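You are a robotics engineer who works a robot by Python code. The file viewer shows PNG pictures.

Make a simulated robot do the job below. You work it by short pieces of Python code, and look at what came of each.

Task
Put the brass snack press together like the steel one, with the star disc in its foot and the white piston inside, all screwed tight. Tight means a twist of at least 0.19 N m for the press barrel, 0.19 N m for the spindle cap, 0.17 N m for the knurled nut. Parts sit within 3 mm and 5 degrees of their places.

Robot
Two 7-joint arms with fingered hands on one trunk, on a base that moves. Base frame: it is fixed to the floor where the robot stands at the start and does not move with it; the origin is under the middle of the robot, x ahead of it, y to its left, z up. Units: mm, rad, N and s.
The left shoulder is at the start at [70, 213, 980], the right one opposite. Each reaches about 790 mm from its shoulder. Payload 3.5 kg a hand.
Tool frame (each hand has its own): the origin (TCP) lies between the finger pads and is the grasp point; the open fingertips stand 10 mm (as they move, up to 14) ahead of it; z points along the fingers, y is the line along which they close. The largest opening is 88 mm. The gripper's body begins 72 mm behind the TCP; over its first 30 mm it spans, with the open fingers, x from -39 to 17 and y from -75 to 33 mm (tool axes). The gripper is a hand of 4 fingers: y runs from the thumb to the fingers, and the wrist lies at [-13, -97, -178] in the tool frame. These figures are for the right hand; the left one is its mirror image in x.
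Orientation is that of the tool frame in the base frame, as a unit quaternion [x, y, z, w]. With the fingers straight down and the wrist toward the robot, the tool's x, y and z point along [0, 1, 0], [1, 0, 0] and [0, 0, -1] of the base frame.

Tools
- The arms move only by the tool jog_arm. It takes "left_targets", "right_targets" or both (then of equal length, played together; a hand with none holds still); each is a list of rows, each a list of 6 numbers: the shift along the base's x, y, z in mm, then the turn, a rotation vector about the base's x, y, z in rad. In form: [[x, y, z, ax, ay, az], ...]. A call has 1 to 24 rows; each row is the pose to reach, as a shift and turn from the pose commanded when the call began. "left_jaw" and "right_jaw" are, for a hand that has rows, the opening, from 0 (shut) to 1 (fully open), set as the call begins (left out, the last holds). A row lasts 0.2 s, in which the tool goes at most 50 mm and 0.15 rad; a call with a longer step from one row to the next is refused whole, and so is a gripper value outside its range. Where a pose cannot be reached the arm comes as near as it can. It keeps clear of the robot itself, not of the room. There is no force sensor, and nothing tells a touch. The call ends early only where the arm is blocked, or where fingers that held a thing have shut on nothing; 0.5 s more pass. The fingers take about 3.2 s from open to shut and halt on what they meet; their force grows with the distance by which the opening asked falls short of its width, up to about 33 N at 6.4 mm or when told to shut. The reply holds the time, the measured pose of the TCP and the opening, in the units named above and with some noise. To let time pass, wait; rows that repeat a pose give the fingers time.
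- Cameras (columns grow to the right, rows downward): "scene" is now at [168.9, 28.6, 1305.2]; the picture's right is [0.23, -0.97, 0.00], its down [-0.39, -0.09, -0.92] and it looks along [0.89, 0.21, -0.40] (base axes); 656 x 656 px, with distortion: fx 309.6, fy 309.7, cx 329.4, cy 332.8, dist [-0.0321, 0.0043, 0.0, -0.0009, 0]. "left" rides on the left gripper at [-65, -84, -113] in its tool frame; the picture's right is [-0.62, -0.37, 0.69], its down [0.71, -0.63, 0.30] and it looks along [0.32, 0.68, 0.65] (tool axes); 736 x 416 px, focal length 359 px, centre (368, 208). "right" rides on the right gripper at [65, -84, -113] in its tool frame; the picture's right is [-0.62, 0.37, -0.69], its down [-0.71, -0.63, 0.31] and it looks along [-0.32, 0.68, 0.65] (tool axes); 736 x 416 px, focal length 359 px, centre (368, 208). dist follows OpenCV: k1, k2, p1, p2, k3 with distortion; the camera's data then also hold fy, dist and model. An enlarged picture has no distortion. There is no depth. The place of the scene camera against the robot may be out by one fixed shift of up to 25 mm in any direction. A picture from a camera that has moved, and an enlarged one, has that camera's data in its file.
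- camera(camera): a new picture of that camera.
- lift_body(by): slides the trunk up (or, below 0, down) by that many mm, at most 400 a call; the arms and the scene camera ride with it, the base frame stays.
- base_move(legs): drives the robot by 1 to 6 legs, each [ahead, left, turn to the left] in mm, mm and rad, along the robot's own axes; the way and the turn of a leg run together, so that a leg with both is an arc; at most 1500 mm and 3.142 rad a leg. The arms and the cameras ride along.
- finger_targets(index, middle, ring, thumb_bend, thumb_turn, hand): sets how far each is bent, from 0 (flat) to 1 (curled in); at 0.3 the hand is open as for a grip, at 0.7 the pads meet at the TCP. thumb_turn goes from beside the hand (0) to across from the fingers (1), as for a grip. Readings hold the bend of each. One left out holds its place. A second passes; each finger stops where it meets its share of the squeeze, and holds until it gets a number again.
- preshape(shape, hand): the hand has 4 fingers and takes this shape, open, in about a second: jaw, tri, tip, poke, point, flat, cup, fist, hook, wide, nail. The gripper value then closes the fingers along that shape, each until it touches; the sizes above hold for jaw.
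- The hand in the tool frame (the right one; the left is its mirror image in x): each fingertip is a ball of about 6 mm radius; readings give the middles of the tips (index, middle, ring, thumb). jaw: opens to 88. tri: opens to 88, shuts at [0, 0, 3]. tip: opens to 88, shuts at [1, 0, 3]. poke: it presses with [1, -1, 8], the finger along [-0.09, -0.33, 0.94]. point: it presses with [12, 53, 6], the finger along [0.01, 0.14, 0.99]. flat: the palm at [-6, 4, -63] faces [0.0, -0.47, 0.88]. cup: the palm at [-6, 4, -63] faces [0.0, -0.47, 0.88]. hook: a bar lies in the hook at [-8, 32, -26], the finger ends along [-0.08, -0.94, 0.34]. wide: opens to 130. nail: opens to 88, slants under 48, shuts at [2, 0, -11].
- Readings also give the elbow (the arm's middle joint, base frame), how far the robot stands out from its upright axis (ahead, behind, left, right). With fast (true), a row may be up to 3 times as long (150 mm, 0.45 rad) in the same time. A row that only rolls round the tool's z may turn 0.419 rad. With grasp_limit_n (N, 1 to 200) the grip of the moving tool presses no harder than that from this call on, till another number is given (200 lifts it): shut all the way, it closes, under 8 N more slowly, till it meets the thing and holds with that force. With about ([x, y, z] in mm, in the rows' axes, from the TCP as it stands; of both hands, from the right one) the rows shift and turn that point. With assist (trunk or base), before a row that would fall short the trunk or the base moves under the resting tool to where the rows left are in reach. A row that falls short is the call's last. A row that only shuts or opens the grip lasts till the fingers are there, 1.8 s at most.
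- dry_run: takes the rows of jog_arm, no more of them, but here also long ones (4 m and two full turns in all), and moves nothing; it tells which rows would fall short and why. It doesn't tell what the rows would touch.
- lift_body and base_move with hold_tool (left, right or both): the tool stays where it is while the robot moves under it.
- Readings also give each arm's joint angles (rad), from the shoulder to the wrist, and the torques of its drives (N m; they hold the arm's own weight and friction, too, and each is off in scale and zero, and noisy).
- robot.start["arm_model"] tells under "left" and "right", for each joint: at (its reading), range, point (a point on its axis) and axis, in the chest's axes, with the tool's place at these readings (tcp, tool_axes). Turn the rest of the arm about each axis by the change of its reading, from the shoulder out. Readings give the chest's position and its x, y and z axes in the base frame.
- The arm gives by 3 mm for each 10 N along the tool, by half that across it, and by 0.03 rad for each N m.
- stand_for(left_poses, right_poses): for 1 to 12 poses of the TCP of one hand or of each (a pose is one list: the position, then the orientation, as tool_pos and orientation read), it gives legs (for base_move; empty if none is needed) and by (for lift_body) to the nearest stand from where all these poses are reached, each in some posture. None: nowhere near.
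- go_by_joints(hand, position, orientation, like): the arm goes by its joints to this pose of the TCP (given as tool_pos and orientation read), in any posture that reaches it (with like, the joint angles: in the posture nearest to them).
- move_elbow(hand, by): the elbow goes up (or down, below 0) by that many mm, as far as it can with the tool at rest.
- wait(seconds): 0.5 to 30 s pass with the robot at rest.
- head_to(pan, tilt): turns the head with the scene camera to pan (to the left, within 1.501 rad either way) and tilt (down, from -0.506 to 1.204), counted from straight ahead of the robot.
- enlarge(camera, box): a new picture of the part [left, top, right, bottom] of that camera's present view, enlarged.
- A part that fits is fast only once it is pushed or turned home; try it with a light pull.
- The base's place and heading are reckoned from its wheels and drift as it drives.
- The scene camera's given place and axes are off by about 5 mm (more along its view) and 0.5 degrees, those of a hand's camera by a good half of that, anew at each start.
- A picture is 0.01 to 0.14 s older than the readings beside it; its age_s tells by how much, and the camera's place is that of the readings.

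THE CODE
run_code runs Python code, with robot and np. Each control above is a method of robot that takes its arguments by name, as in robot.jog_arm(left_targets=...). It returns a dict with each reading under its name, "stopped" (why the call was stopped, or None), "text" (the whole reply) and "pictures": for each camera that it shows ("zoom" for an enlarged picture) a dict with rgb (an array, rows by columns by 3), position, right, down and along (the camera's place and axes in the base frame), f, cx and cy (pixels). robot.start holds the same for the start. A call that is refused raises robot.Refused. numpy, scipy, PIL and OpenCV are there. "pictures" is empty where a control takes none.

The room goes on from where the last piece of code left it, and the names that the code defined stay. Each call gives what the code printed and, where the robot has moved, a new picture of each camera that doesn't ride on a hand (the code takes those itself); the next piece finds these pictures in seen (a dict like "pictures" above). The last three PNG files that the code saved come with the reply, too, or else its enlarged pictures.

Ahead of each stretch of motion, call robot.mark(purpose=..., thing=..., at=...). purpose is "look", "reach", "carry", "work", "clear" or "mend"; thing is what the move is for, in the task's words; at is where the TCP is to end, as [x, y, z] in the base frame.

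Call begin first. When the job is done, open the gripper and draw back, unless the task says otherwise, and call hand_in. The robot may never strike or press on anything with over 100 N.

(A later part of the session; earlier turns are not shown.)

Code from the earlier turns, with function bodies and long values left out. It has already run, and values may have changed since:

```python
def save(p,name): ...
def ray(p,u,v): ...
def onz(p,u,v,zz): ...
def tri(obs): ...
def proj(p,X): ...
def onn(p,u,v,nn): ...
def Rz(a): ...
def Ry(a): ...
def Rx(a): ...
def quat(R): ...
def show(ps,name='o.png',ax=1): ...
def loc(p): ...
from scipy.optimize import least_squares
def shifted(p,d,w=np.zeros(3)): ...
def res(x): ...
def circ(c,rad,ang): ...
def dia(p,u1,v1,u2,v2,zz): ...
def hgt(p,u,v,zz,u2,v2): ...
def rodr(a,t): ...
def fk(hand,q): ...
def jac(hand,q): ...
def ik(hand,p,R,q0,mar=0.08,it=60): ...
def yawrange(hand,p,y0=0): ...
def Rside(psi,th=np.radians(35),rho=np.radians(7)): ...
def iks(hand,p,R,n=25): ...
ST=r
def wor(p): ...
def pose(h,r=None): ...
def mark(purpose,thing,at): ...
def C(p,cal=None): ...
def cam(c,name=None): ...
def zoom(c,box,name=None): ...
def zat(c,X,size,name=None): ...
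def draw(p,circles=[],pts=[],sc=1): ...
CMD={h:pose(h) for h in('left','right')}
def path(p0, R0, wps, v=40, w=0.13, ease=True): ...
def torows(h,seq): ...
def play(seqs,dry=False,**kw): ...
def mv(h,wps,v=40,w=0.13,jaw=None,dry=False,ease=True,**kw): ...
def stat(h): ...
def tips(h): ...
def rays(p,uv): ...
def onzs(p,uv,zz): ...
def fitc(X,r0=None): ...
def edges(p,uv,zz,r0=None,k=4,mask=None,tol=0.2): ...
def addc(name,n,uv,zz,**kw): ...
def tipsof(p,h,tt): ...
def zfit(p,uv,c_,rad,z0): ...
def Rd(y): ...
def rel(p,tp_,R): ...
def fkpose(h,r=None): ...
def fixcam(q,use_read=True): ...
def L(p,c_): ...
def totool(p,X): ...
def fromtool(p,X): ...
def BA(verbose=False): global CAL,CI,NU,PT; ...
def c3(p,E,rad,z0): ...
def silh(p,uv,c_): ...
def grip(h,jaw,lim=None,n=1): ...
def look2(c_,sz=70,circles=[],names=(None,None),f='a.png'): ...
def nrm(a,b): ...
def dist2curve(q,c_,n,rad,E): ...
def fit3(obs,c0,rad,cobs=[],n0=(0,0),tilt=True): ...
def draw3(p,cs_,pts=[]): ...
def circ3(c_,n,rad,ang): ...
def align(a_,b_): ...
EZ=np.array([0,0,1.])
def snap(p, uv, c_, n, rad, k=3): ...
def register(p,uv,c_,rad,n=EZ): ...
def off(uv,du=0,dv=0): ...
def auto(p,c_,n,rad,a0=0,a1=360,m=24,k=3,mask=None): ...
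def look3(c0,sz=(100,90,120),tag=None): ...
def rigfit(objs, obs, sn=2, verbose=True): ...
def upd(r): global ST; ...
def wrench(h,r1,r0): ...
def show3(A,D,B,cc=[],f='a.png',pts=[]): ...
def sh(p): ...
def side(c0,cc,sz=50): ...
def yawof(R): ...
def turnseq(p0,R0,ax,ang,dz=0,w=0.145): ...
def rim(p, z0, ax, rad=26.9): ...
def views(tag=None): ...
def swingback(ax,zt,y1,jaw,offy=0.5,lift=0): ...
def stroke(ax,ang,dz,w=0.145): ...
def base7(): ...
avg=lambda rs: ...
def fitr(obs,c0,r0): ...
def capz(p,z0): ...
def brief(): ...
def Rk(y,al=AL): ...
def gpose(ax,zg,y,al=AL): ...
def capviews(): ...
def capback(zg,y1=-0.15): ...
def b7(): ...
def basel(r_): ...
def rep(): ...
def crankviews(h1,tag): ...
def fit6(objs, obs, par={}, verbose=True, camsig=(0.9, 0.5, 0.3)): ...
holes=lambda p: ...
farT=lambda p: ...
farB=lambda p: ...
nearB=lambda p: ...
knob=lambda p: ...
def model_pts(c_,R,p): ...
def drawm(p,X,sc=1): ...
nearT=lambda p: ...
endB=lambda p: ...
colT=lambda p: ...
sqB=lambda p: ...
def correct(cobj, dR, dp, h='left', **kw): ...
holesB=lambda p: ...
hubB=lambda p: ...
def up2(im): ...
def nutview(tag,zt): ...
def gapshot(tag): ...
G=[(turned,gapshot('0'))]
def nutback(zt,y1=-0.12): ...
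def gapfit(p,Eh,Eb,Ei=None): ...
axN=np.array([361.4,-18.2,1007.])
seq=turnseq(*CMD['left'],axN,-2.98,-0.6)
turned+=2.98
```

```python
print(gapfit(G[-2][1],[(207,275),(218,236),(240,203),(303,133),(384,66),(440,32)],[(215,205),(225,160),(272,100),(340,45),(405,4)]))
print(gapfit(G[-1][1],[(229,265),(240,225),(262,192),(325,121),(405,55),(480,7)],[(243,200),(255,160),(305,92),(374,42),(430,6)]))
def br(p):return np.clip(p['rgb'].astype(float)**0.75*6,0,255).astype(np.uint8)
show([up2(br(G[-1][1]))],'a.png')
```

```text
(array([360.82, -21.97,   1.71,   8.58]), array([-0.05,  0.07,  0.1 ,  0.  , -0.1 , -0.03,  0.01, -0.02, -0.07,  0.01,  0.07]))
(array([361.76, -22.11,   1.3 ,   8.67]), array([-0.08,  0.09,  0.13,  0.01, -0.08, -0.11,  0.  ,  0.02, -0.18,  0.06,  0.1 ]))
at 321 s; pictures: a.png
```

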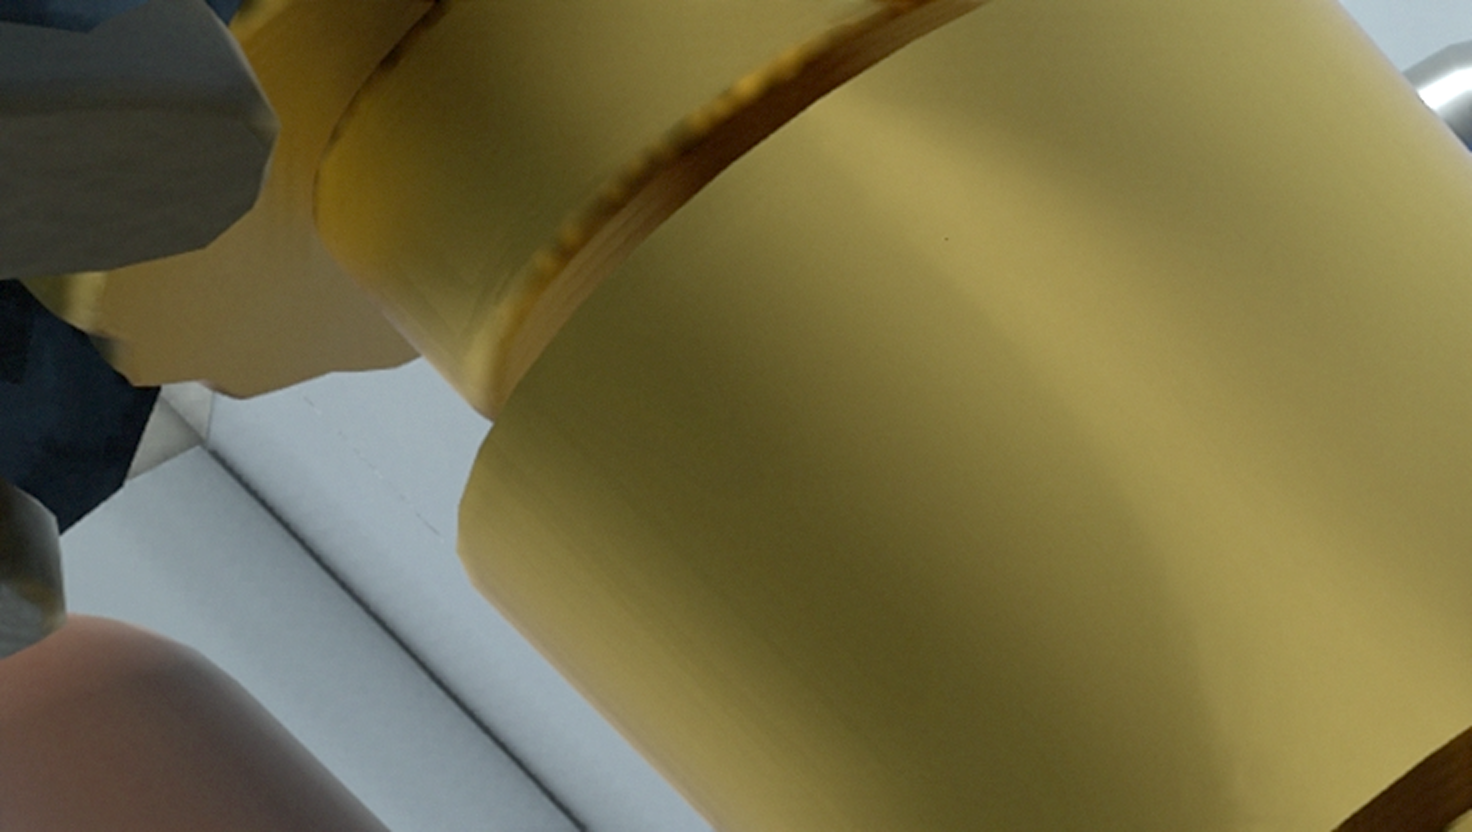

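```python
nutback(1006.1);brief();G.append((turned,gapshot('7')))
grip('left',14/88,15);brief()
seq=turnseq(*CMD['left'],axN,-2.98,-0.5);mark('work','knurled nut',seq[-1][0])
A0=zoom('left',[300,120,480,222],'lS0')
play({'left':seq});brief();turned+=2.98
G.append((turned,gapshot('8')));print(turned)
nutview('N15',1006.6);
show([br(G[-2][1]),br(G[-1][1])],'b.png')
```

```text
t 324.6 yaw -0.12 err [-0.83 -0.62 -0.  ] [ 2.67 -0.94  3.94] w 33.8 tips [[-7.9, 23.1, 2.5], [8.3, 23.3, 3.2], [-0.2, -22.7, 2.8]] tauL [-3.7, 0.5, 0.28, -0.02] tauR [3.67, -1.27, -0.21, 0.25]
t 326.7 yaw -0.12 err [-0.81 -0.4  -0.1 ] [ 1.8   0.86 -1.58] w 19.4 tips [[-7.0, 13.7, 3.4], [7.9, 14.3, 3.2], [-0.7, -14.5, 1.7]] tauL [-4.6, 0.58, 0.7, -0.01] tauR [3.82, -1.18, -0.19, 0.21]
t 331.4 yaw -3.1 err [ 0.68 -1.91 -0.9 ] [ 1.44  5.47 -5.3 ] w 18.1 tips [[-7.5, 14.0, 2.9], [8.5, 15.6, 2.4], [0.7, -15.6, 1.1]] tauL [-5.26, -0.36, -0.65, -0.05] tauR [3.78, -1.01, -0.38, 0.2]
13.870000000000001
at 331 s; pictures: scene, a.png, b.png
```

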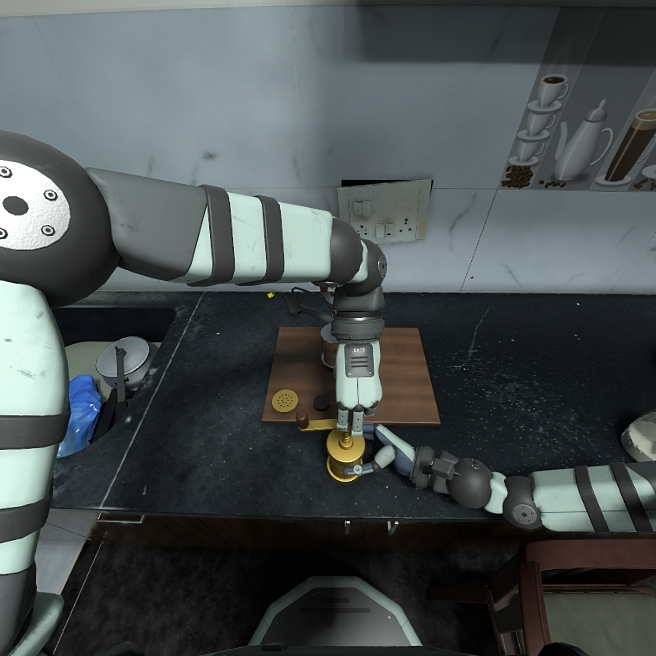

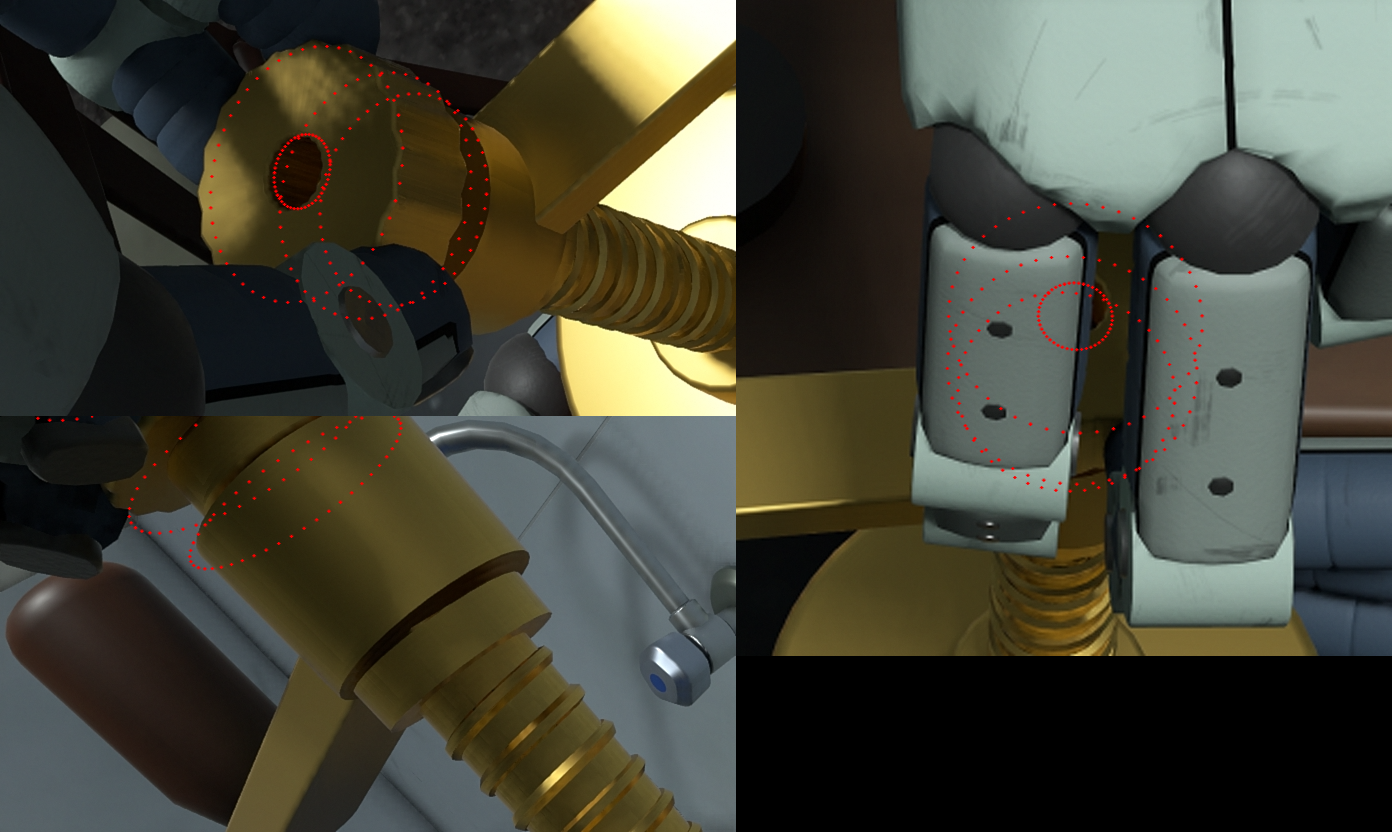

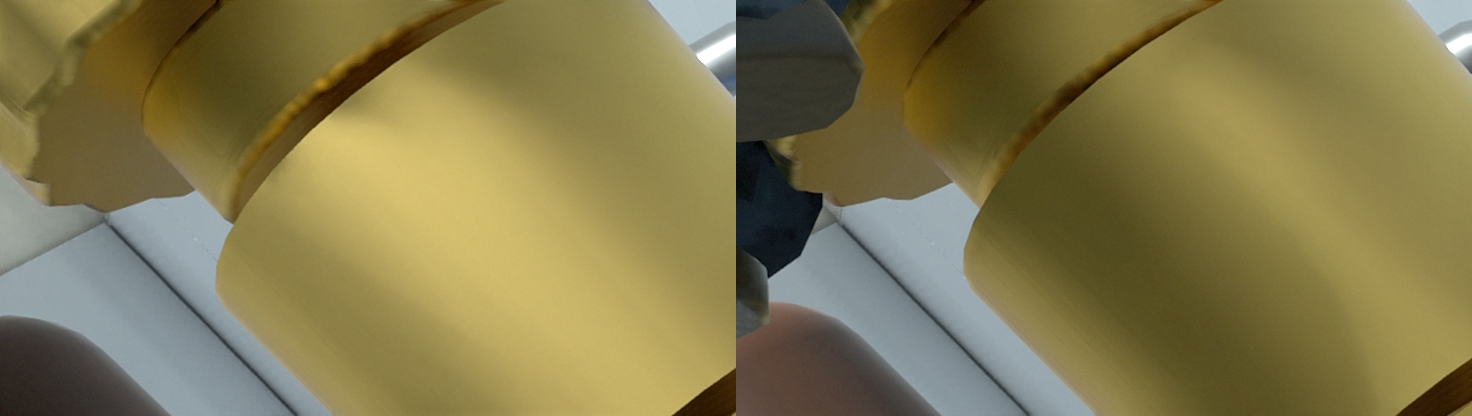

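```python
nutback(1005.7);brief();G.append((turned,gapshot('9')))
grip('left',11/88,30);brief()
def nutL(tag):
    return zat('left',pose('left')[0]+[0,0,-4],34,'l'+tag)
def avg(n=6):
    rs=[robot.camera(camera='right') for _ in range(n)]
    o={}
    for k in ['left_joint angles','left_joint torques','right_joint angles','right_joint torques','left_fingertips']:
        if k in rs[0]: o[k]=np.mean([r_[k] for r_ in rs],0)
    return o
box=[290,105,480,212]
u,v=proj(C(cam('left')),pose('left')[0]+[0,0,-4])[0];box=[u-70,v-40,u+70,v+39]
S=[zoom('left',box)]
seq=turnseq(*CMD['left'],axN,-1.7,-0.3);mark('work','knurled nut',seq[-1][0])
play({'left':seq});brief();turned+=1.7
S.append(zoom('left',box));G.append((turned,gapshot('10')));RS=[ST.copy()]
show([br(S[0]),br(S[1])],'a.png');show([br(G[-2][1]),br(G[-1][1])],'b.png')
```

```text
t 335.3 yaw -0.12 err [ 0.42 -0.69 -0.  ] [ 2.67 -0.94 -0.51] w 33.5 tips [[-7.1, 22.3, 3.3], [7.6, 23.1, 3.4], [0.6, -23.4, 1.9]] tauL [-3.67, 0.38, 0.25, -0.04] tauR [4.01, -1.33, -0.39, 0.22]
t 336.6 yaw -0.12 err [ 0.7   0.31 -0.4 ] [ 2.67 -0.94 -4.95] w 16.7 tips [[-5.3, 13.1, 3.1], [10.4, 13.2, 2.3], [-1.1, -15.2, 2.1]] tauL [-3.42, 0.97, 0.32, -0.05] tauR [3.76, -1.17, -0.41, 0.2]
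t 339.7 yaw -1.82 err [ 0.57 -1.29 -0.  ] [-3.68  1.57  2.43] w 15.8 tips [[-8.4, 14.8, 4.4], [8.3, 12.3, 2.6], [-1.1, -15.2, 2.1]] tauL [-1.52, -0.64, -0.58, 0.15] tauR [3.7, -1.52, -0.17, 0.2]
at 340 s; pictures: scene, a.png, b.png
```

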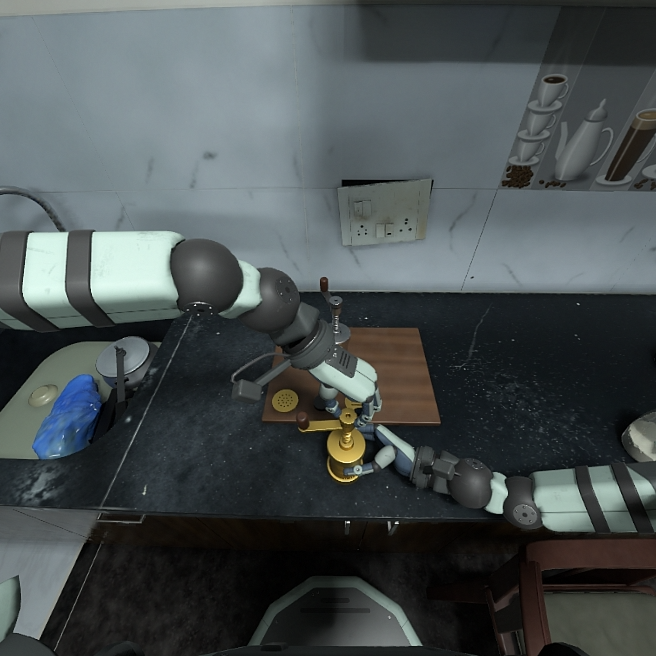

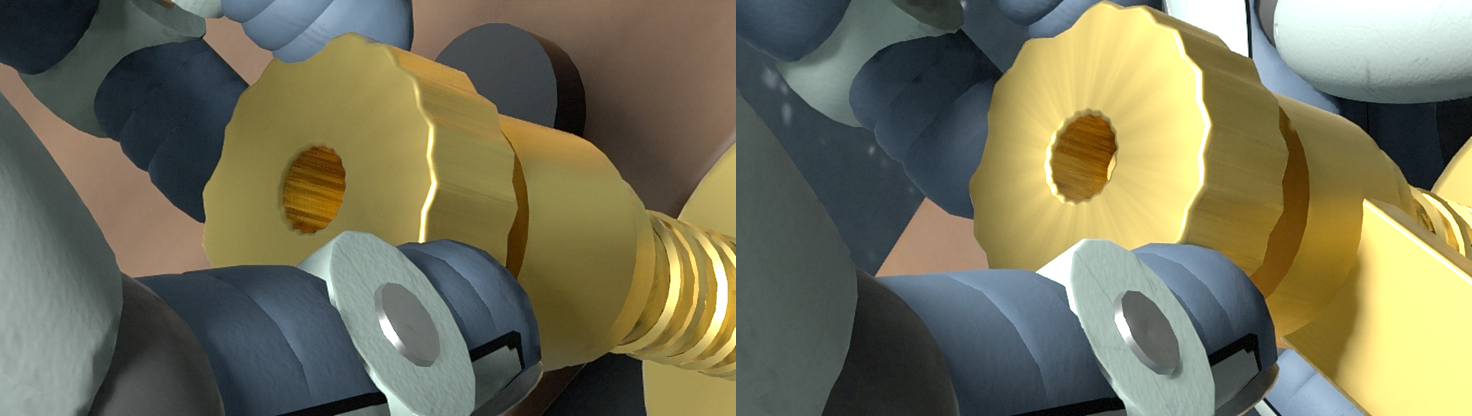

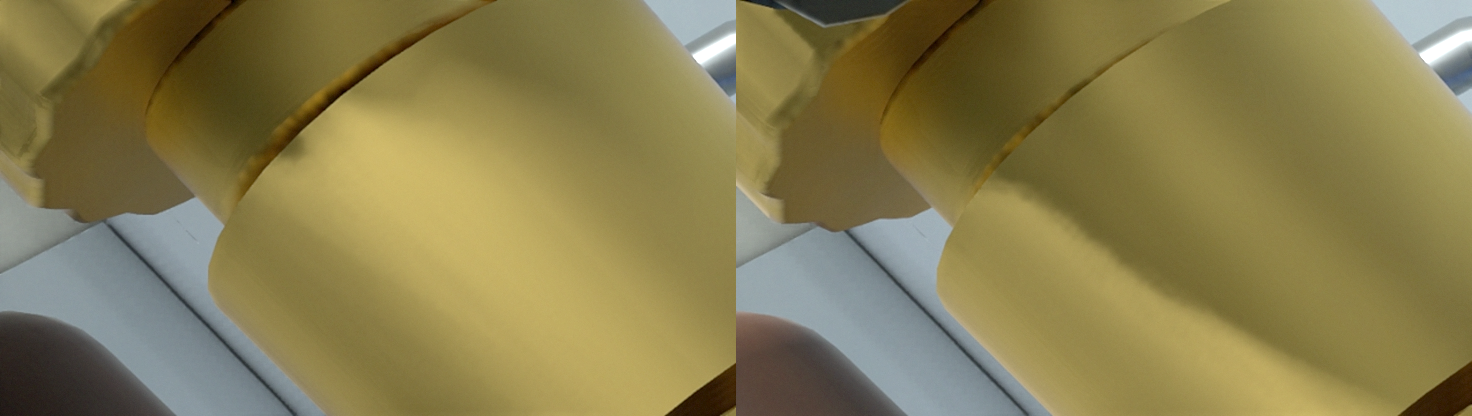

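```python
def step(a):
    global turned
    seq=turnseq(*CMD['left'],axN,-a,-a*0.16);mark('work','knurled nut',seq[-1][0])
    play({'left':seq});brief();turned+=a;RS.append(ST.copy())
    print(round(turned,2),'L',wrench('left',RS[-1],RS[-2]),'R',wrench('right',RS[-1],RS[0]))
    S.append(zoom('left',box));SB.append(zoom('scene',[296,385,372,461]))
    show([br(S[-2]),br(S[-1])],'a.png');show([SB[-2]['rgb'],SB[-1]['rgb']],'b.png')
SB=[zoom('scene',[296,385,372,461])]
step(0.4)
```

```text
t 341.0 yaw -2.22 err [0.33 0.48 0.06] [-3.8   5.05  3.17] w 15.6 tips [[-7.4, 13.7, 3.3], [6.3, 11.9, 3.3], [3.3, -15.1, 1.4]] tauL [-2.42, -0.41, -0.42, 0.12] tauR [3.51, -1.17, -0.36, 0.23]
15.97 L [ 2.13  2.51  2.39 -0.02 -0.04  0.02] R [ 0.05 -2.2  -0.33 -0.01  0.11  0.48]
at 341 s; pictures: scene, a.png, b.png
```

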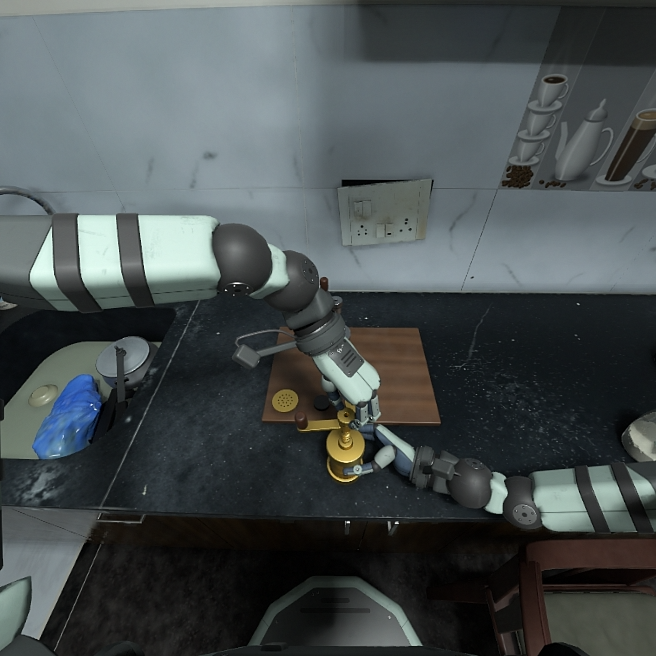

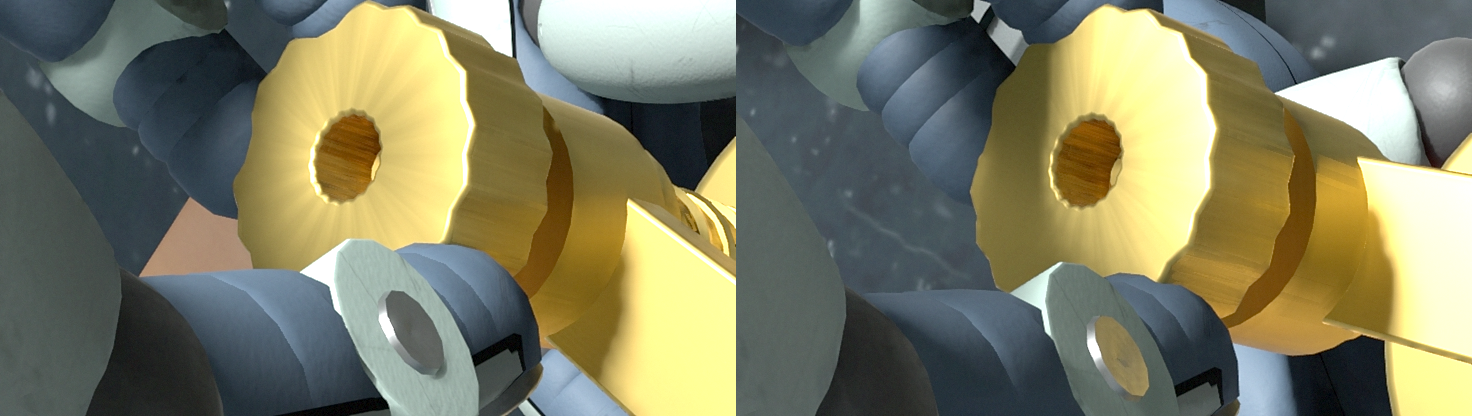

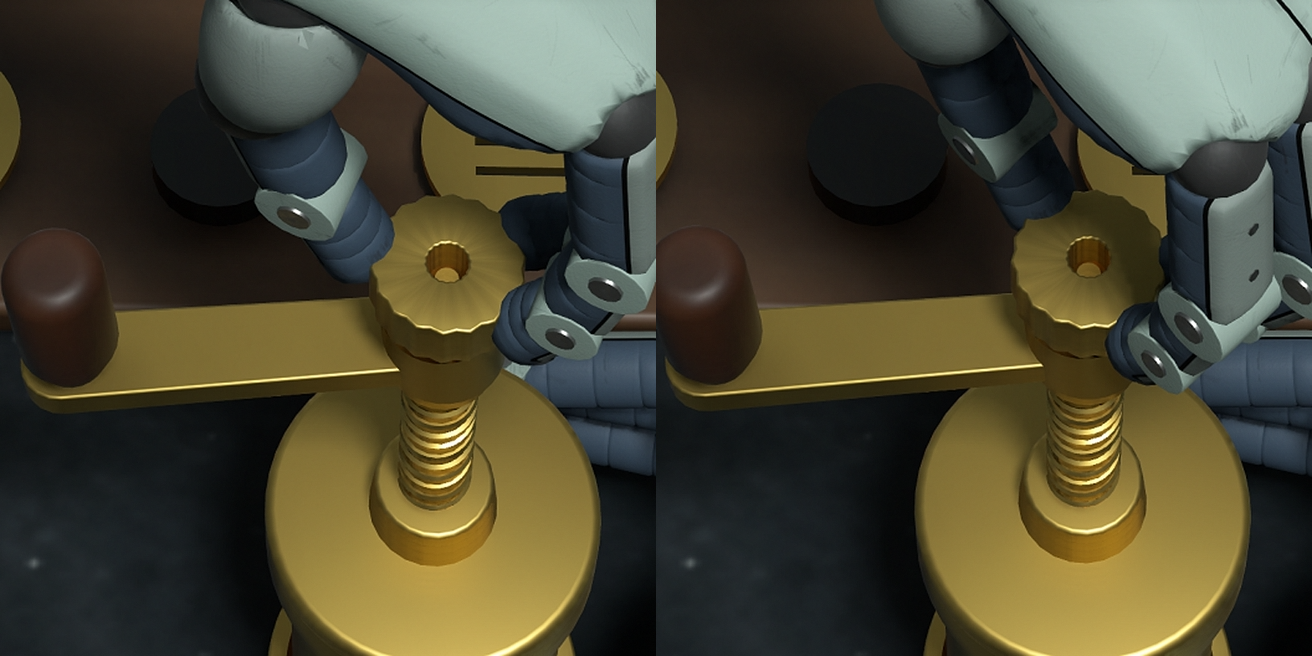

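```python
step(0.88)
G.append((turned,gapshot('11')));show([br(G[-2][1]),br(G[-1][1])],'c.png')
```

```text
t 343.1 yaw -3.1 err [ 1.07 -1.09  1.1 ] [-1.01  1.73  1.88] w 13.3 tips [[-8.8, 15.7, 4.1], [8.2, 8.7, 1.5], [1.1, -13.0, 1.8]] tauL [-4.26, -0.03, -0.79, 0.04] tauR [3.33, -1.03, -0.35, 0.22]
16.85 L [ 6.21  5.38  2.21 -0.25  0.71 -0.07] R [-0.8  -4.4  -0.48 -0.03  0.13  0.49]
at 343 s; pictures: scene, a.png, b.png, c.png
```

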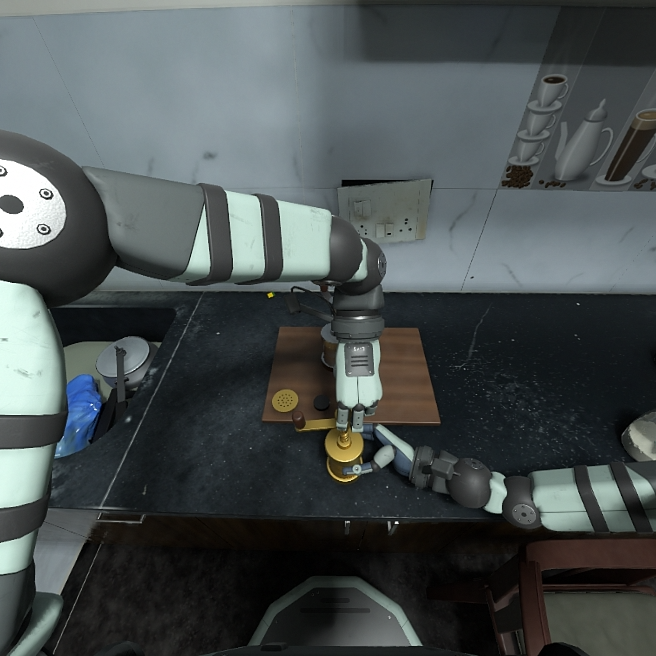

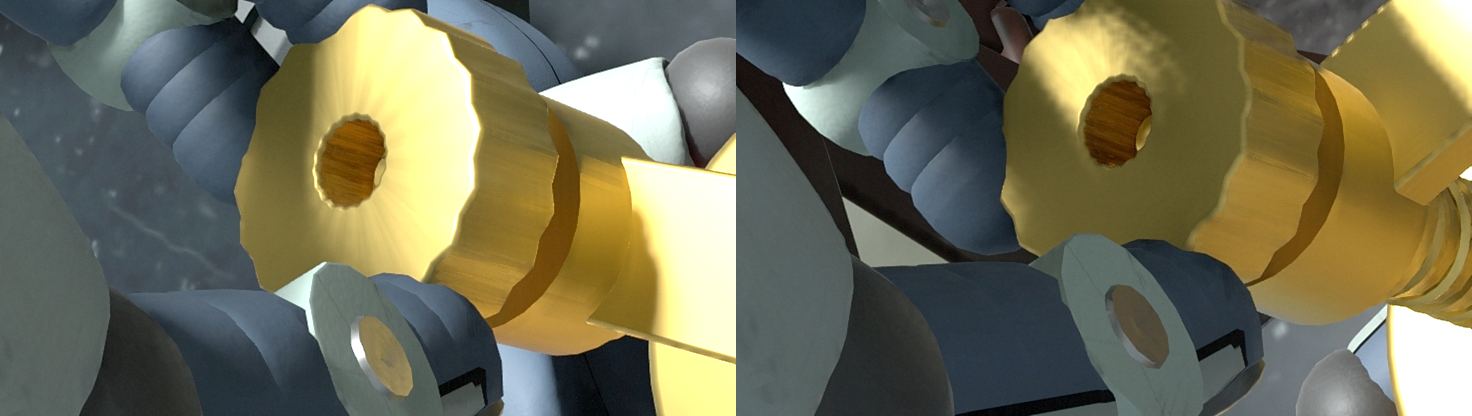

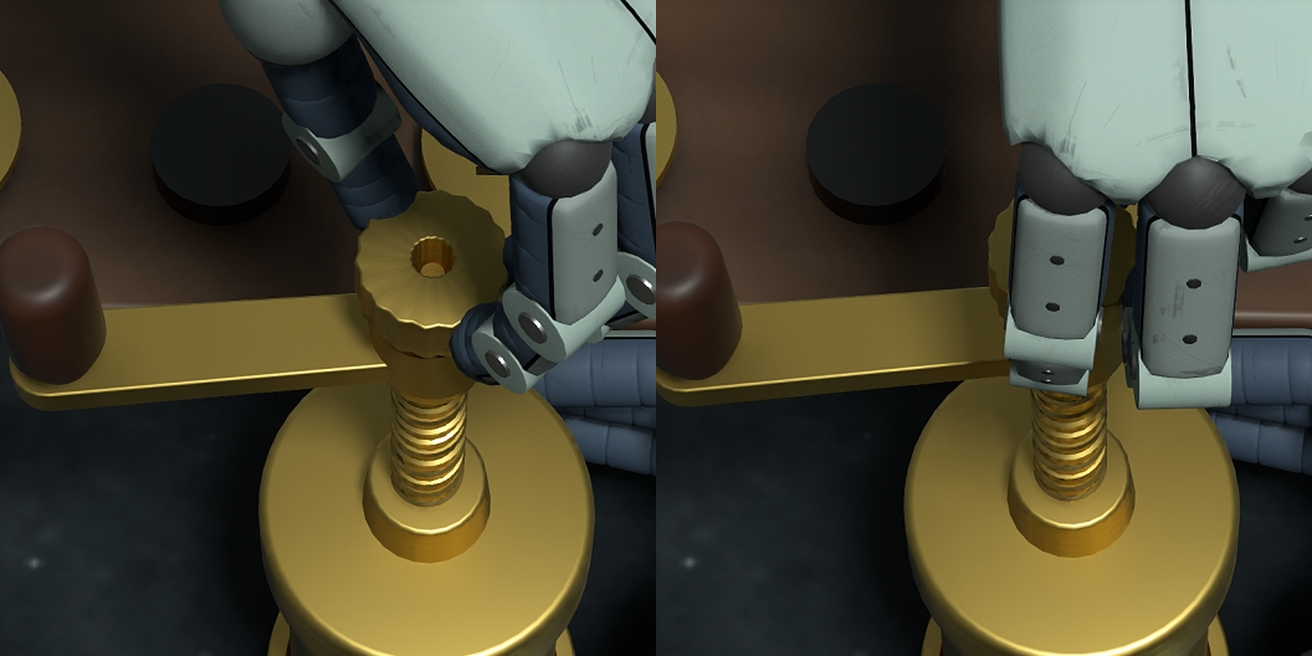

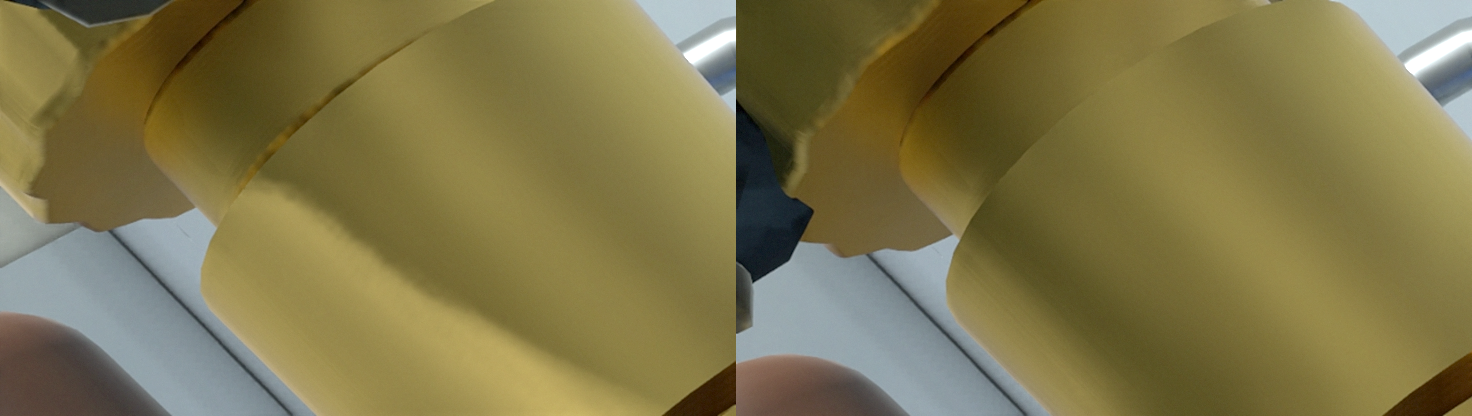

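```python
mark('work','knurled nut',np.r_[axN[:2],1005.3])
rb=ST.copy()
p0,R0=CMD['left'];y0=-3.1;y1=-0.12
p1=np.r_[axN[:2],1005.3]-Rd(y1)@np.array([0,0.6,0]);n=9;st=np.r_[.4,np.ones(n-1),.6];ts=np.cumsum(st)/st.sum()
seq=[(p0+(p1-p0)*k/4,Rd(y0+0.005*k)) for k in (1,2,3,4)]+[(p1,Rd(y0+0.02+(y1-y0-0.02)*t)) for t in ts]
play({'left':seq},left_jaw=33/88);brief();G.append((turned,gapshot('12')))
nutview('N16',1006.2);show([br(G[-2][1]),br(G[-1][1])],'b.png');stat('right')
```

```text
t 347.0 yaw -0.12 err [-0.19 -0.54 -1.  ] [-1.73  3.61 -3.27] w 34.2 tips [[-7.9, 22.5, 2.6], [7.5, 22.8, 2.1], [-0.6, -23.1, 1.5]] tauL [-3.5, 0.31, 0.43, -0.02] tauR [3.53, -1.49, -0.26, 0.25]
right t 347.0 p [359.71 -16.34 877.7 ] err [-2.89 -0.61  2.2 ] rot err mrad [ 2.41 -6.42 -5.52] w 40.4 bend [0.51, 0.49, 0.48, 0.55, 1.0]
   tips [[5.5, 27.0, 3.4], [-10.7, 29.3, 3.0], [-22.9, 30.6, -0.1], [-0.8, -29.9, 1.9]] q [1.204, 0.956, 0.935, 2.115, -0.559, -0.068, -0.672] tau [8.66, 1.47, 3.55, 3.53, -1.49, -0.26, 0.25]
at 347 s; pictures: scene, a.png, b.png
```

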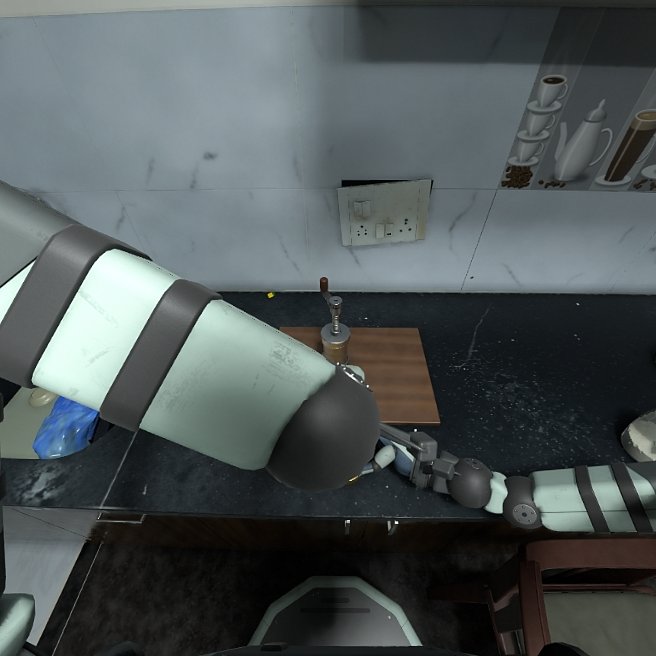

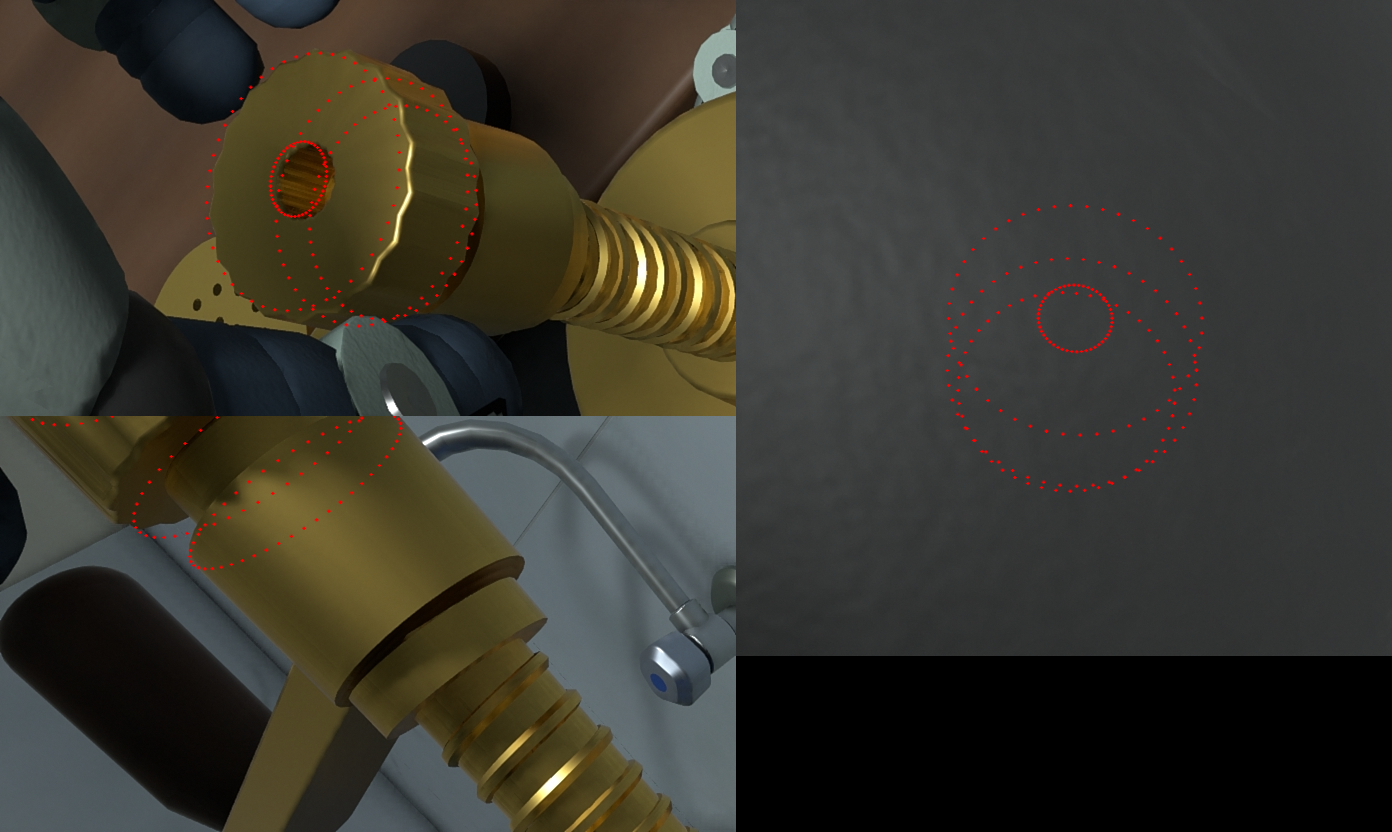

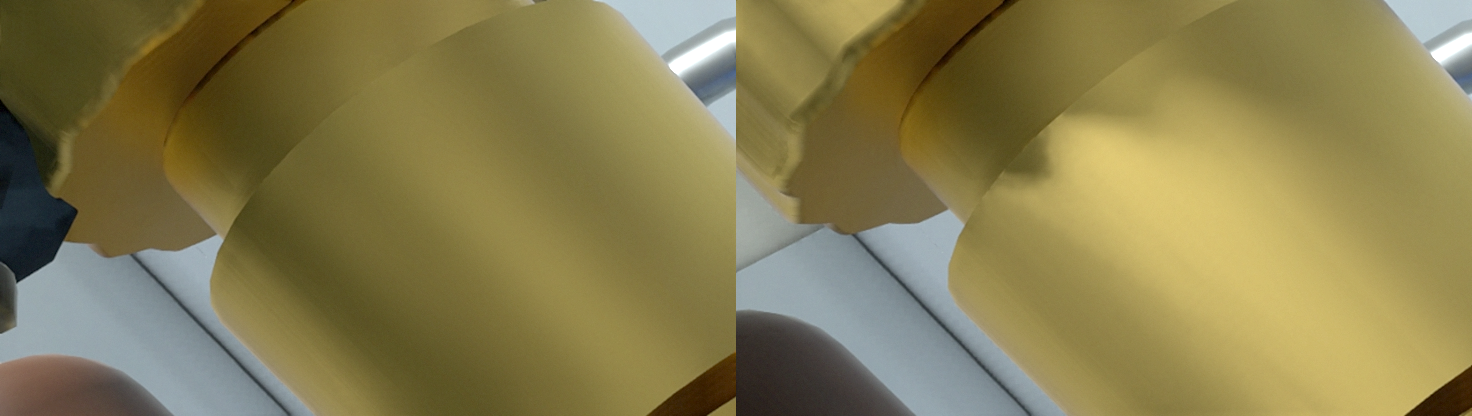

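```python
grip('left',14/88,17);brief()
S=[zoom('left',box)]
seq=turnseq(*CMD['left'],axN,-1.85,-0.3);mark('work','knurled nut',seq[-1][0])
play({'left':seq});brief();turned+=1.85
S.append(zoom('left',box));G.append((turned,gapshot('13')));RS=[ST.copy()]
SB.append(zoom('scene',[296,385,372,461]))
show([br(S[0]),br(S[1])],'a.png');show([br(G[-2][1]),br(G[-1][1])],'b.png');show([SB[0]['rgb'],SB[-1]['rgb']],'c.png')
```

```text
t 348.5 yaw -0.12 err [-0.26 -0.27 -1.2 ] [-1.73  3.61 -3.27] w 16.9 tips [[-7.8, 13.7, 2.6], [7.7, 13.8, 3.5], [-0.6, -14.9, 2.2]] tauL [-3.53, 0.34, 0.43, -0.01] tauR [3.67, -1.41, -0.32, 0.2]
t 351.7 yaw -1.97 err [-0.41 -2.12 -1.9 ] [ 0.07  4.47 -0.65] w 16.6 tips [[-6.7, 14.1, 4.3], [7.7, 13.8, 3.5], [-0.6, -14.9, 2.2]] tauL [-2.76, -0.53, -0.04, -0.06] tauR [3.7, -1.33, -0.34, 0.26]
at 352 s; pictures: scene, a.png, b.png, c.png
```

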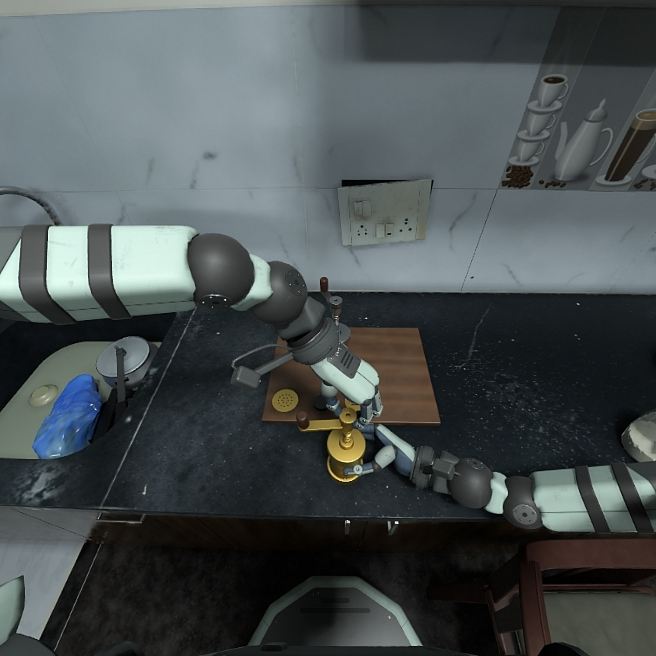

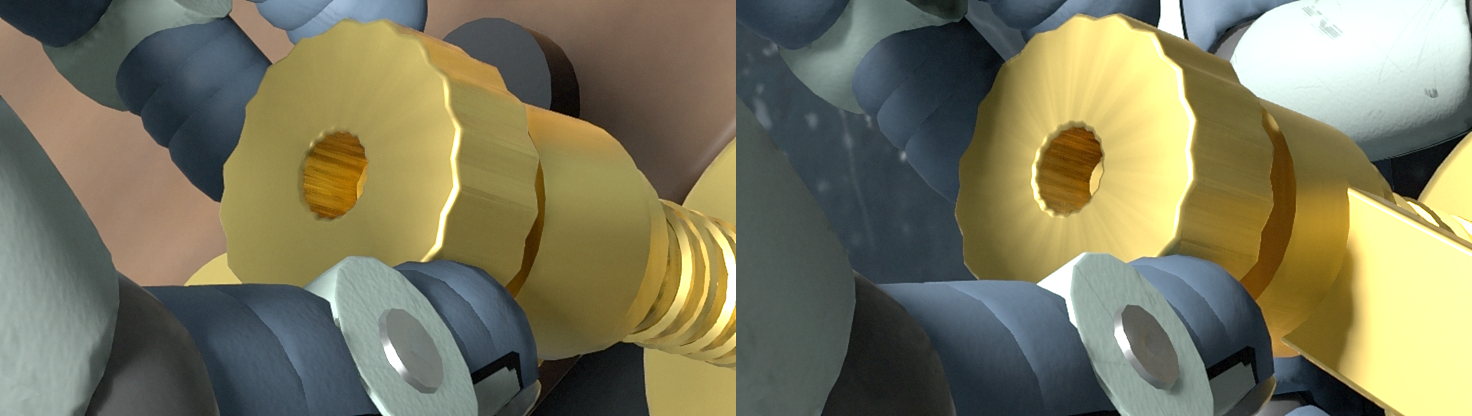

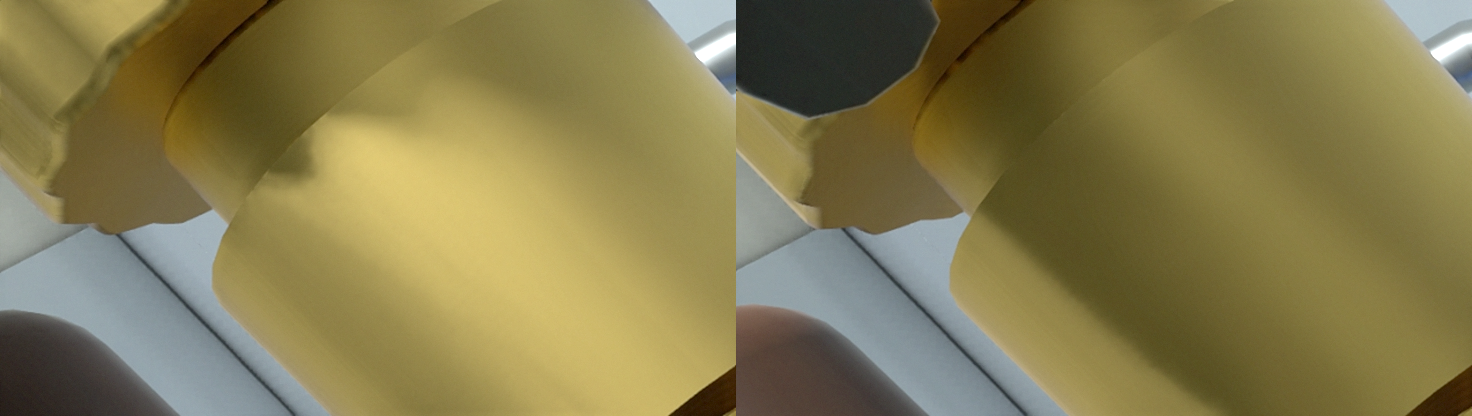

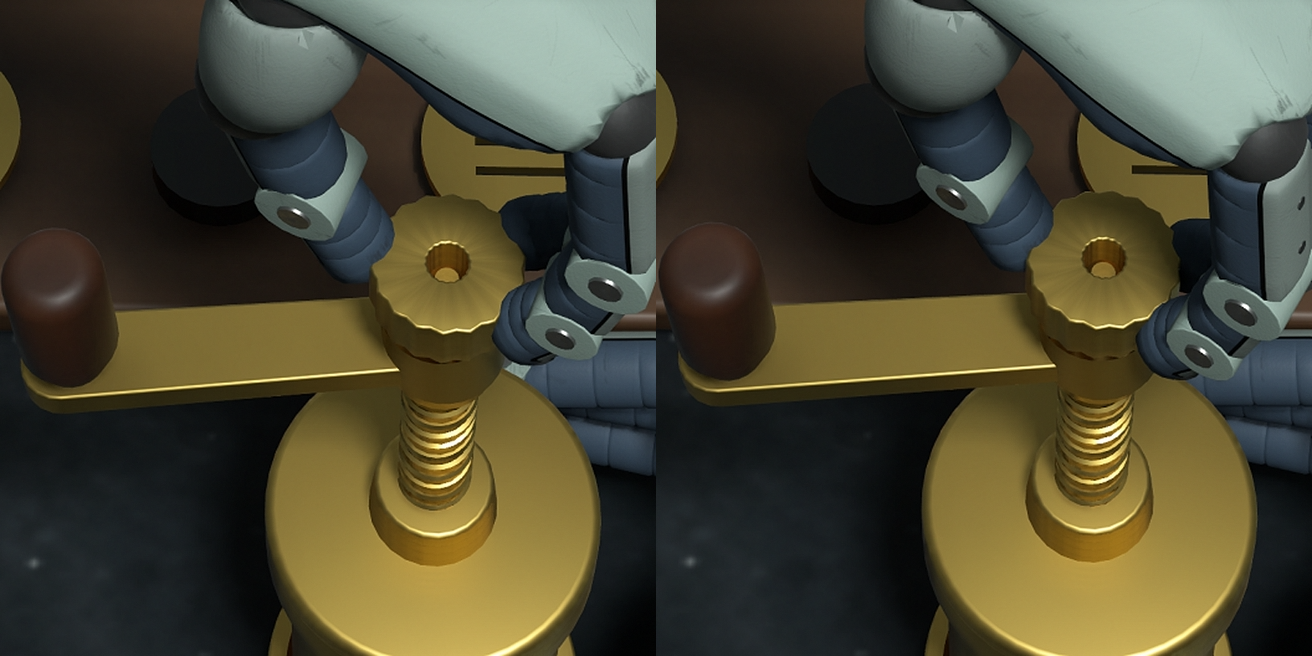

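```python
def step(a,**kw):
    global turned
    seq=turnseq(*CMD['left'],axN,-a,0,w=0.1);mark('work','knurled nut',seq[-1][0])
    play({'left':seq},**kw);brief();turned+=a;RS.append(ST.copy())
    print(round(turned,2),'L',wrench('left',RS[-1],RS[-2]),'R',wrench('right',RS[-1],RS[0]))
    S.append(zoom('left',box));SB.append(zoom('scene',[296,385,372,461]));G.append((turned,gapshot('x')))
    show([br(S[-2]),br(S[-1])],'a.png');show([SB[-2]['rgb'],SB[-1]['rgb']],'b.png')
step(0.35)
```

```text
t 353.6 yaw -2.32 err [-0.06 -1.74 -0.5 ] [-3.55  5.23  3.01] w 16.6 tips [[-6.7, 14.1, 4.3], [7.7, 13.8, 3.5], [-0.6, -14.9, 2.2]] tauL [-3.11, -0.52, -0.5, -0.02] tauR [3.75, -1.22, -0.31, 0.22]
19.05 L [ 0.27  3.41  3.85 -0.18  0.1  -0.  ] R [-0.9  -0.51 -0.19 -0.03 -0.03 -0.12]
at 354 s; pictures: scene, a.png, b.png
```

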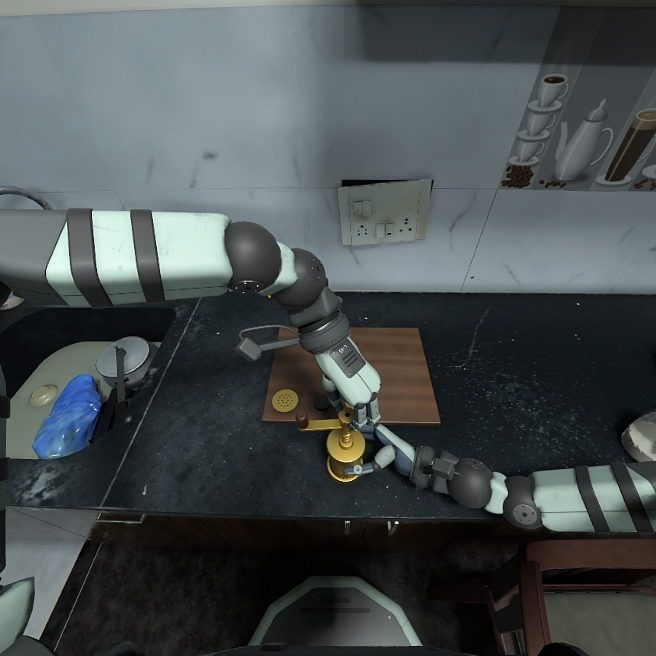

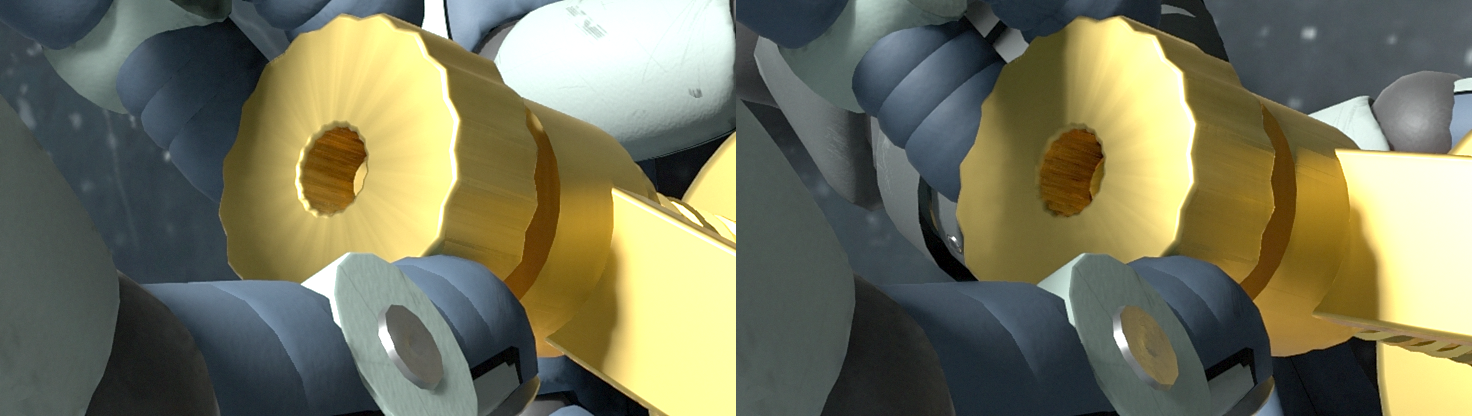

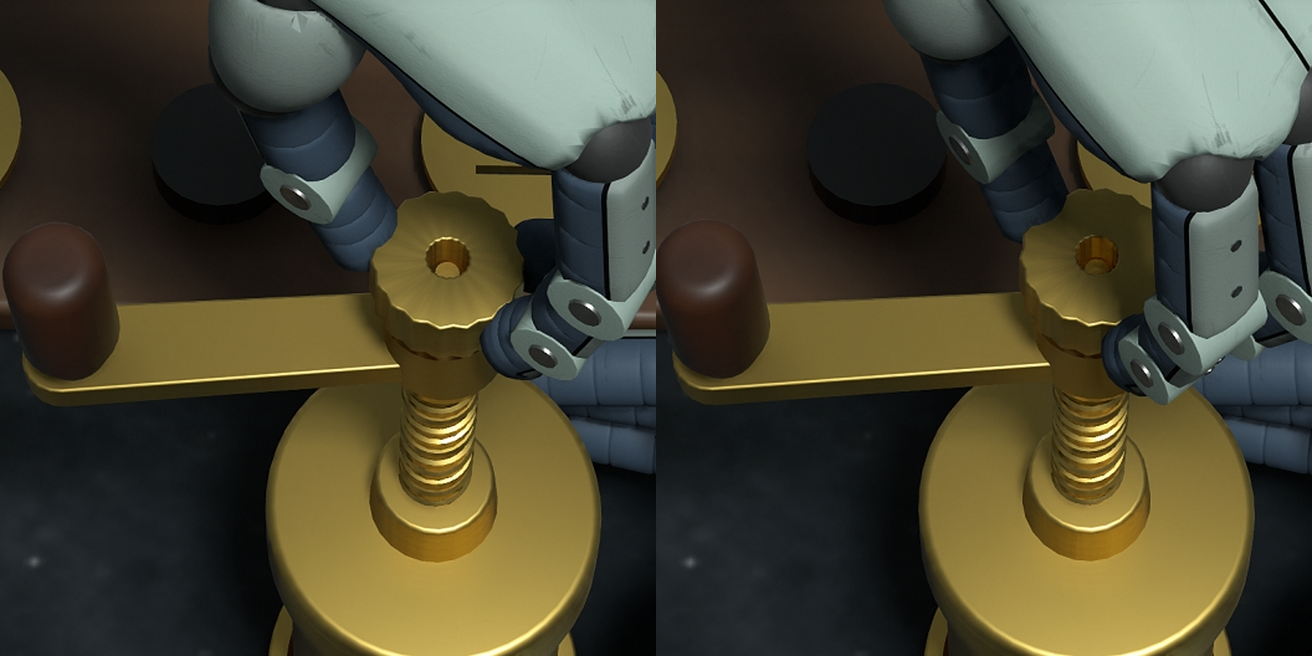

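```python
step(0.35)
```

```text
t 354.9 yaw -2.67 err [-0.53 -1.36  0.6 ] [-1.23  4.3   0.81] w 16.6 tips [[-6.7, 14.1, 4.3], [7.7, 13.8, 3.5], [-0.6, -14.9, 2.2]] tauL [-4.18, -0.51, -0.59, -0.06] tauR [3.68, -1.15, -0.52, 0.24]
19.4 L [ 2.21  0.44  0.98 -0.03  0.32 -0.1 ] R [-0.35 -2.36  0.34 -0.06  0.04  0.33]
at 355 s; pictures: scene, a.png, b.png
```

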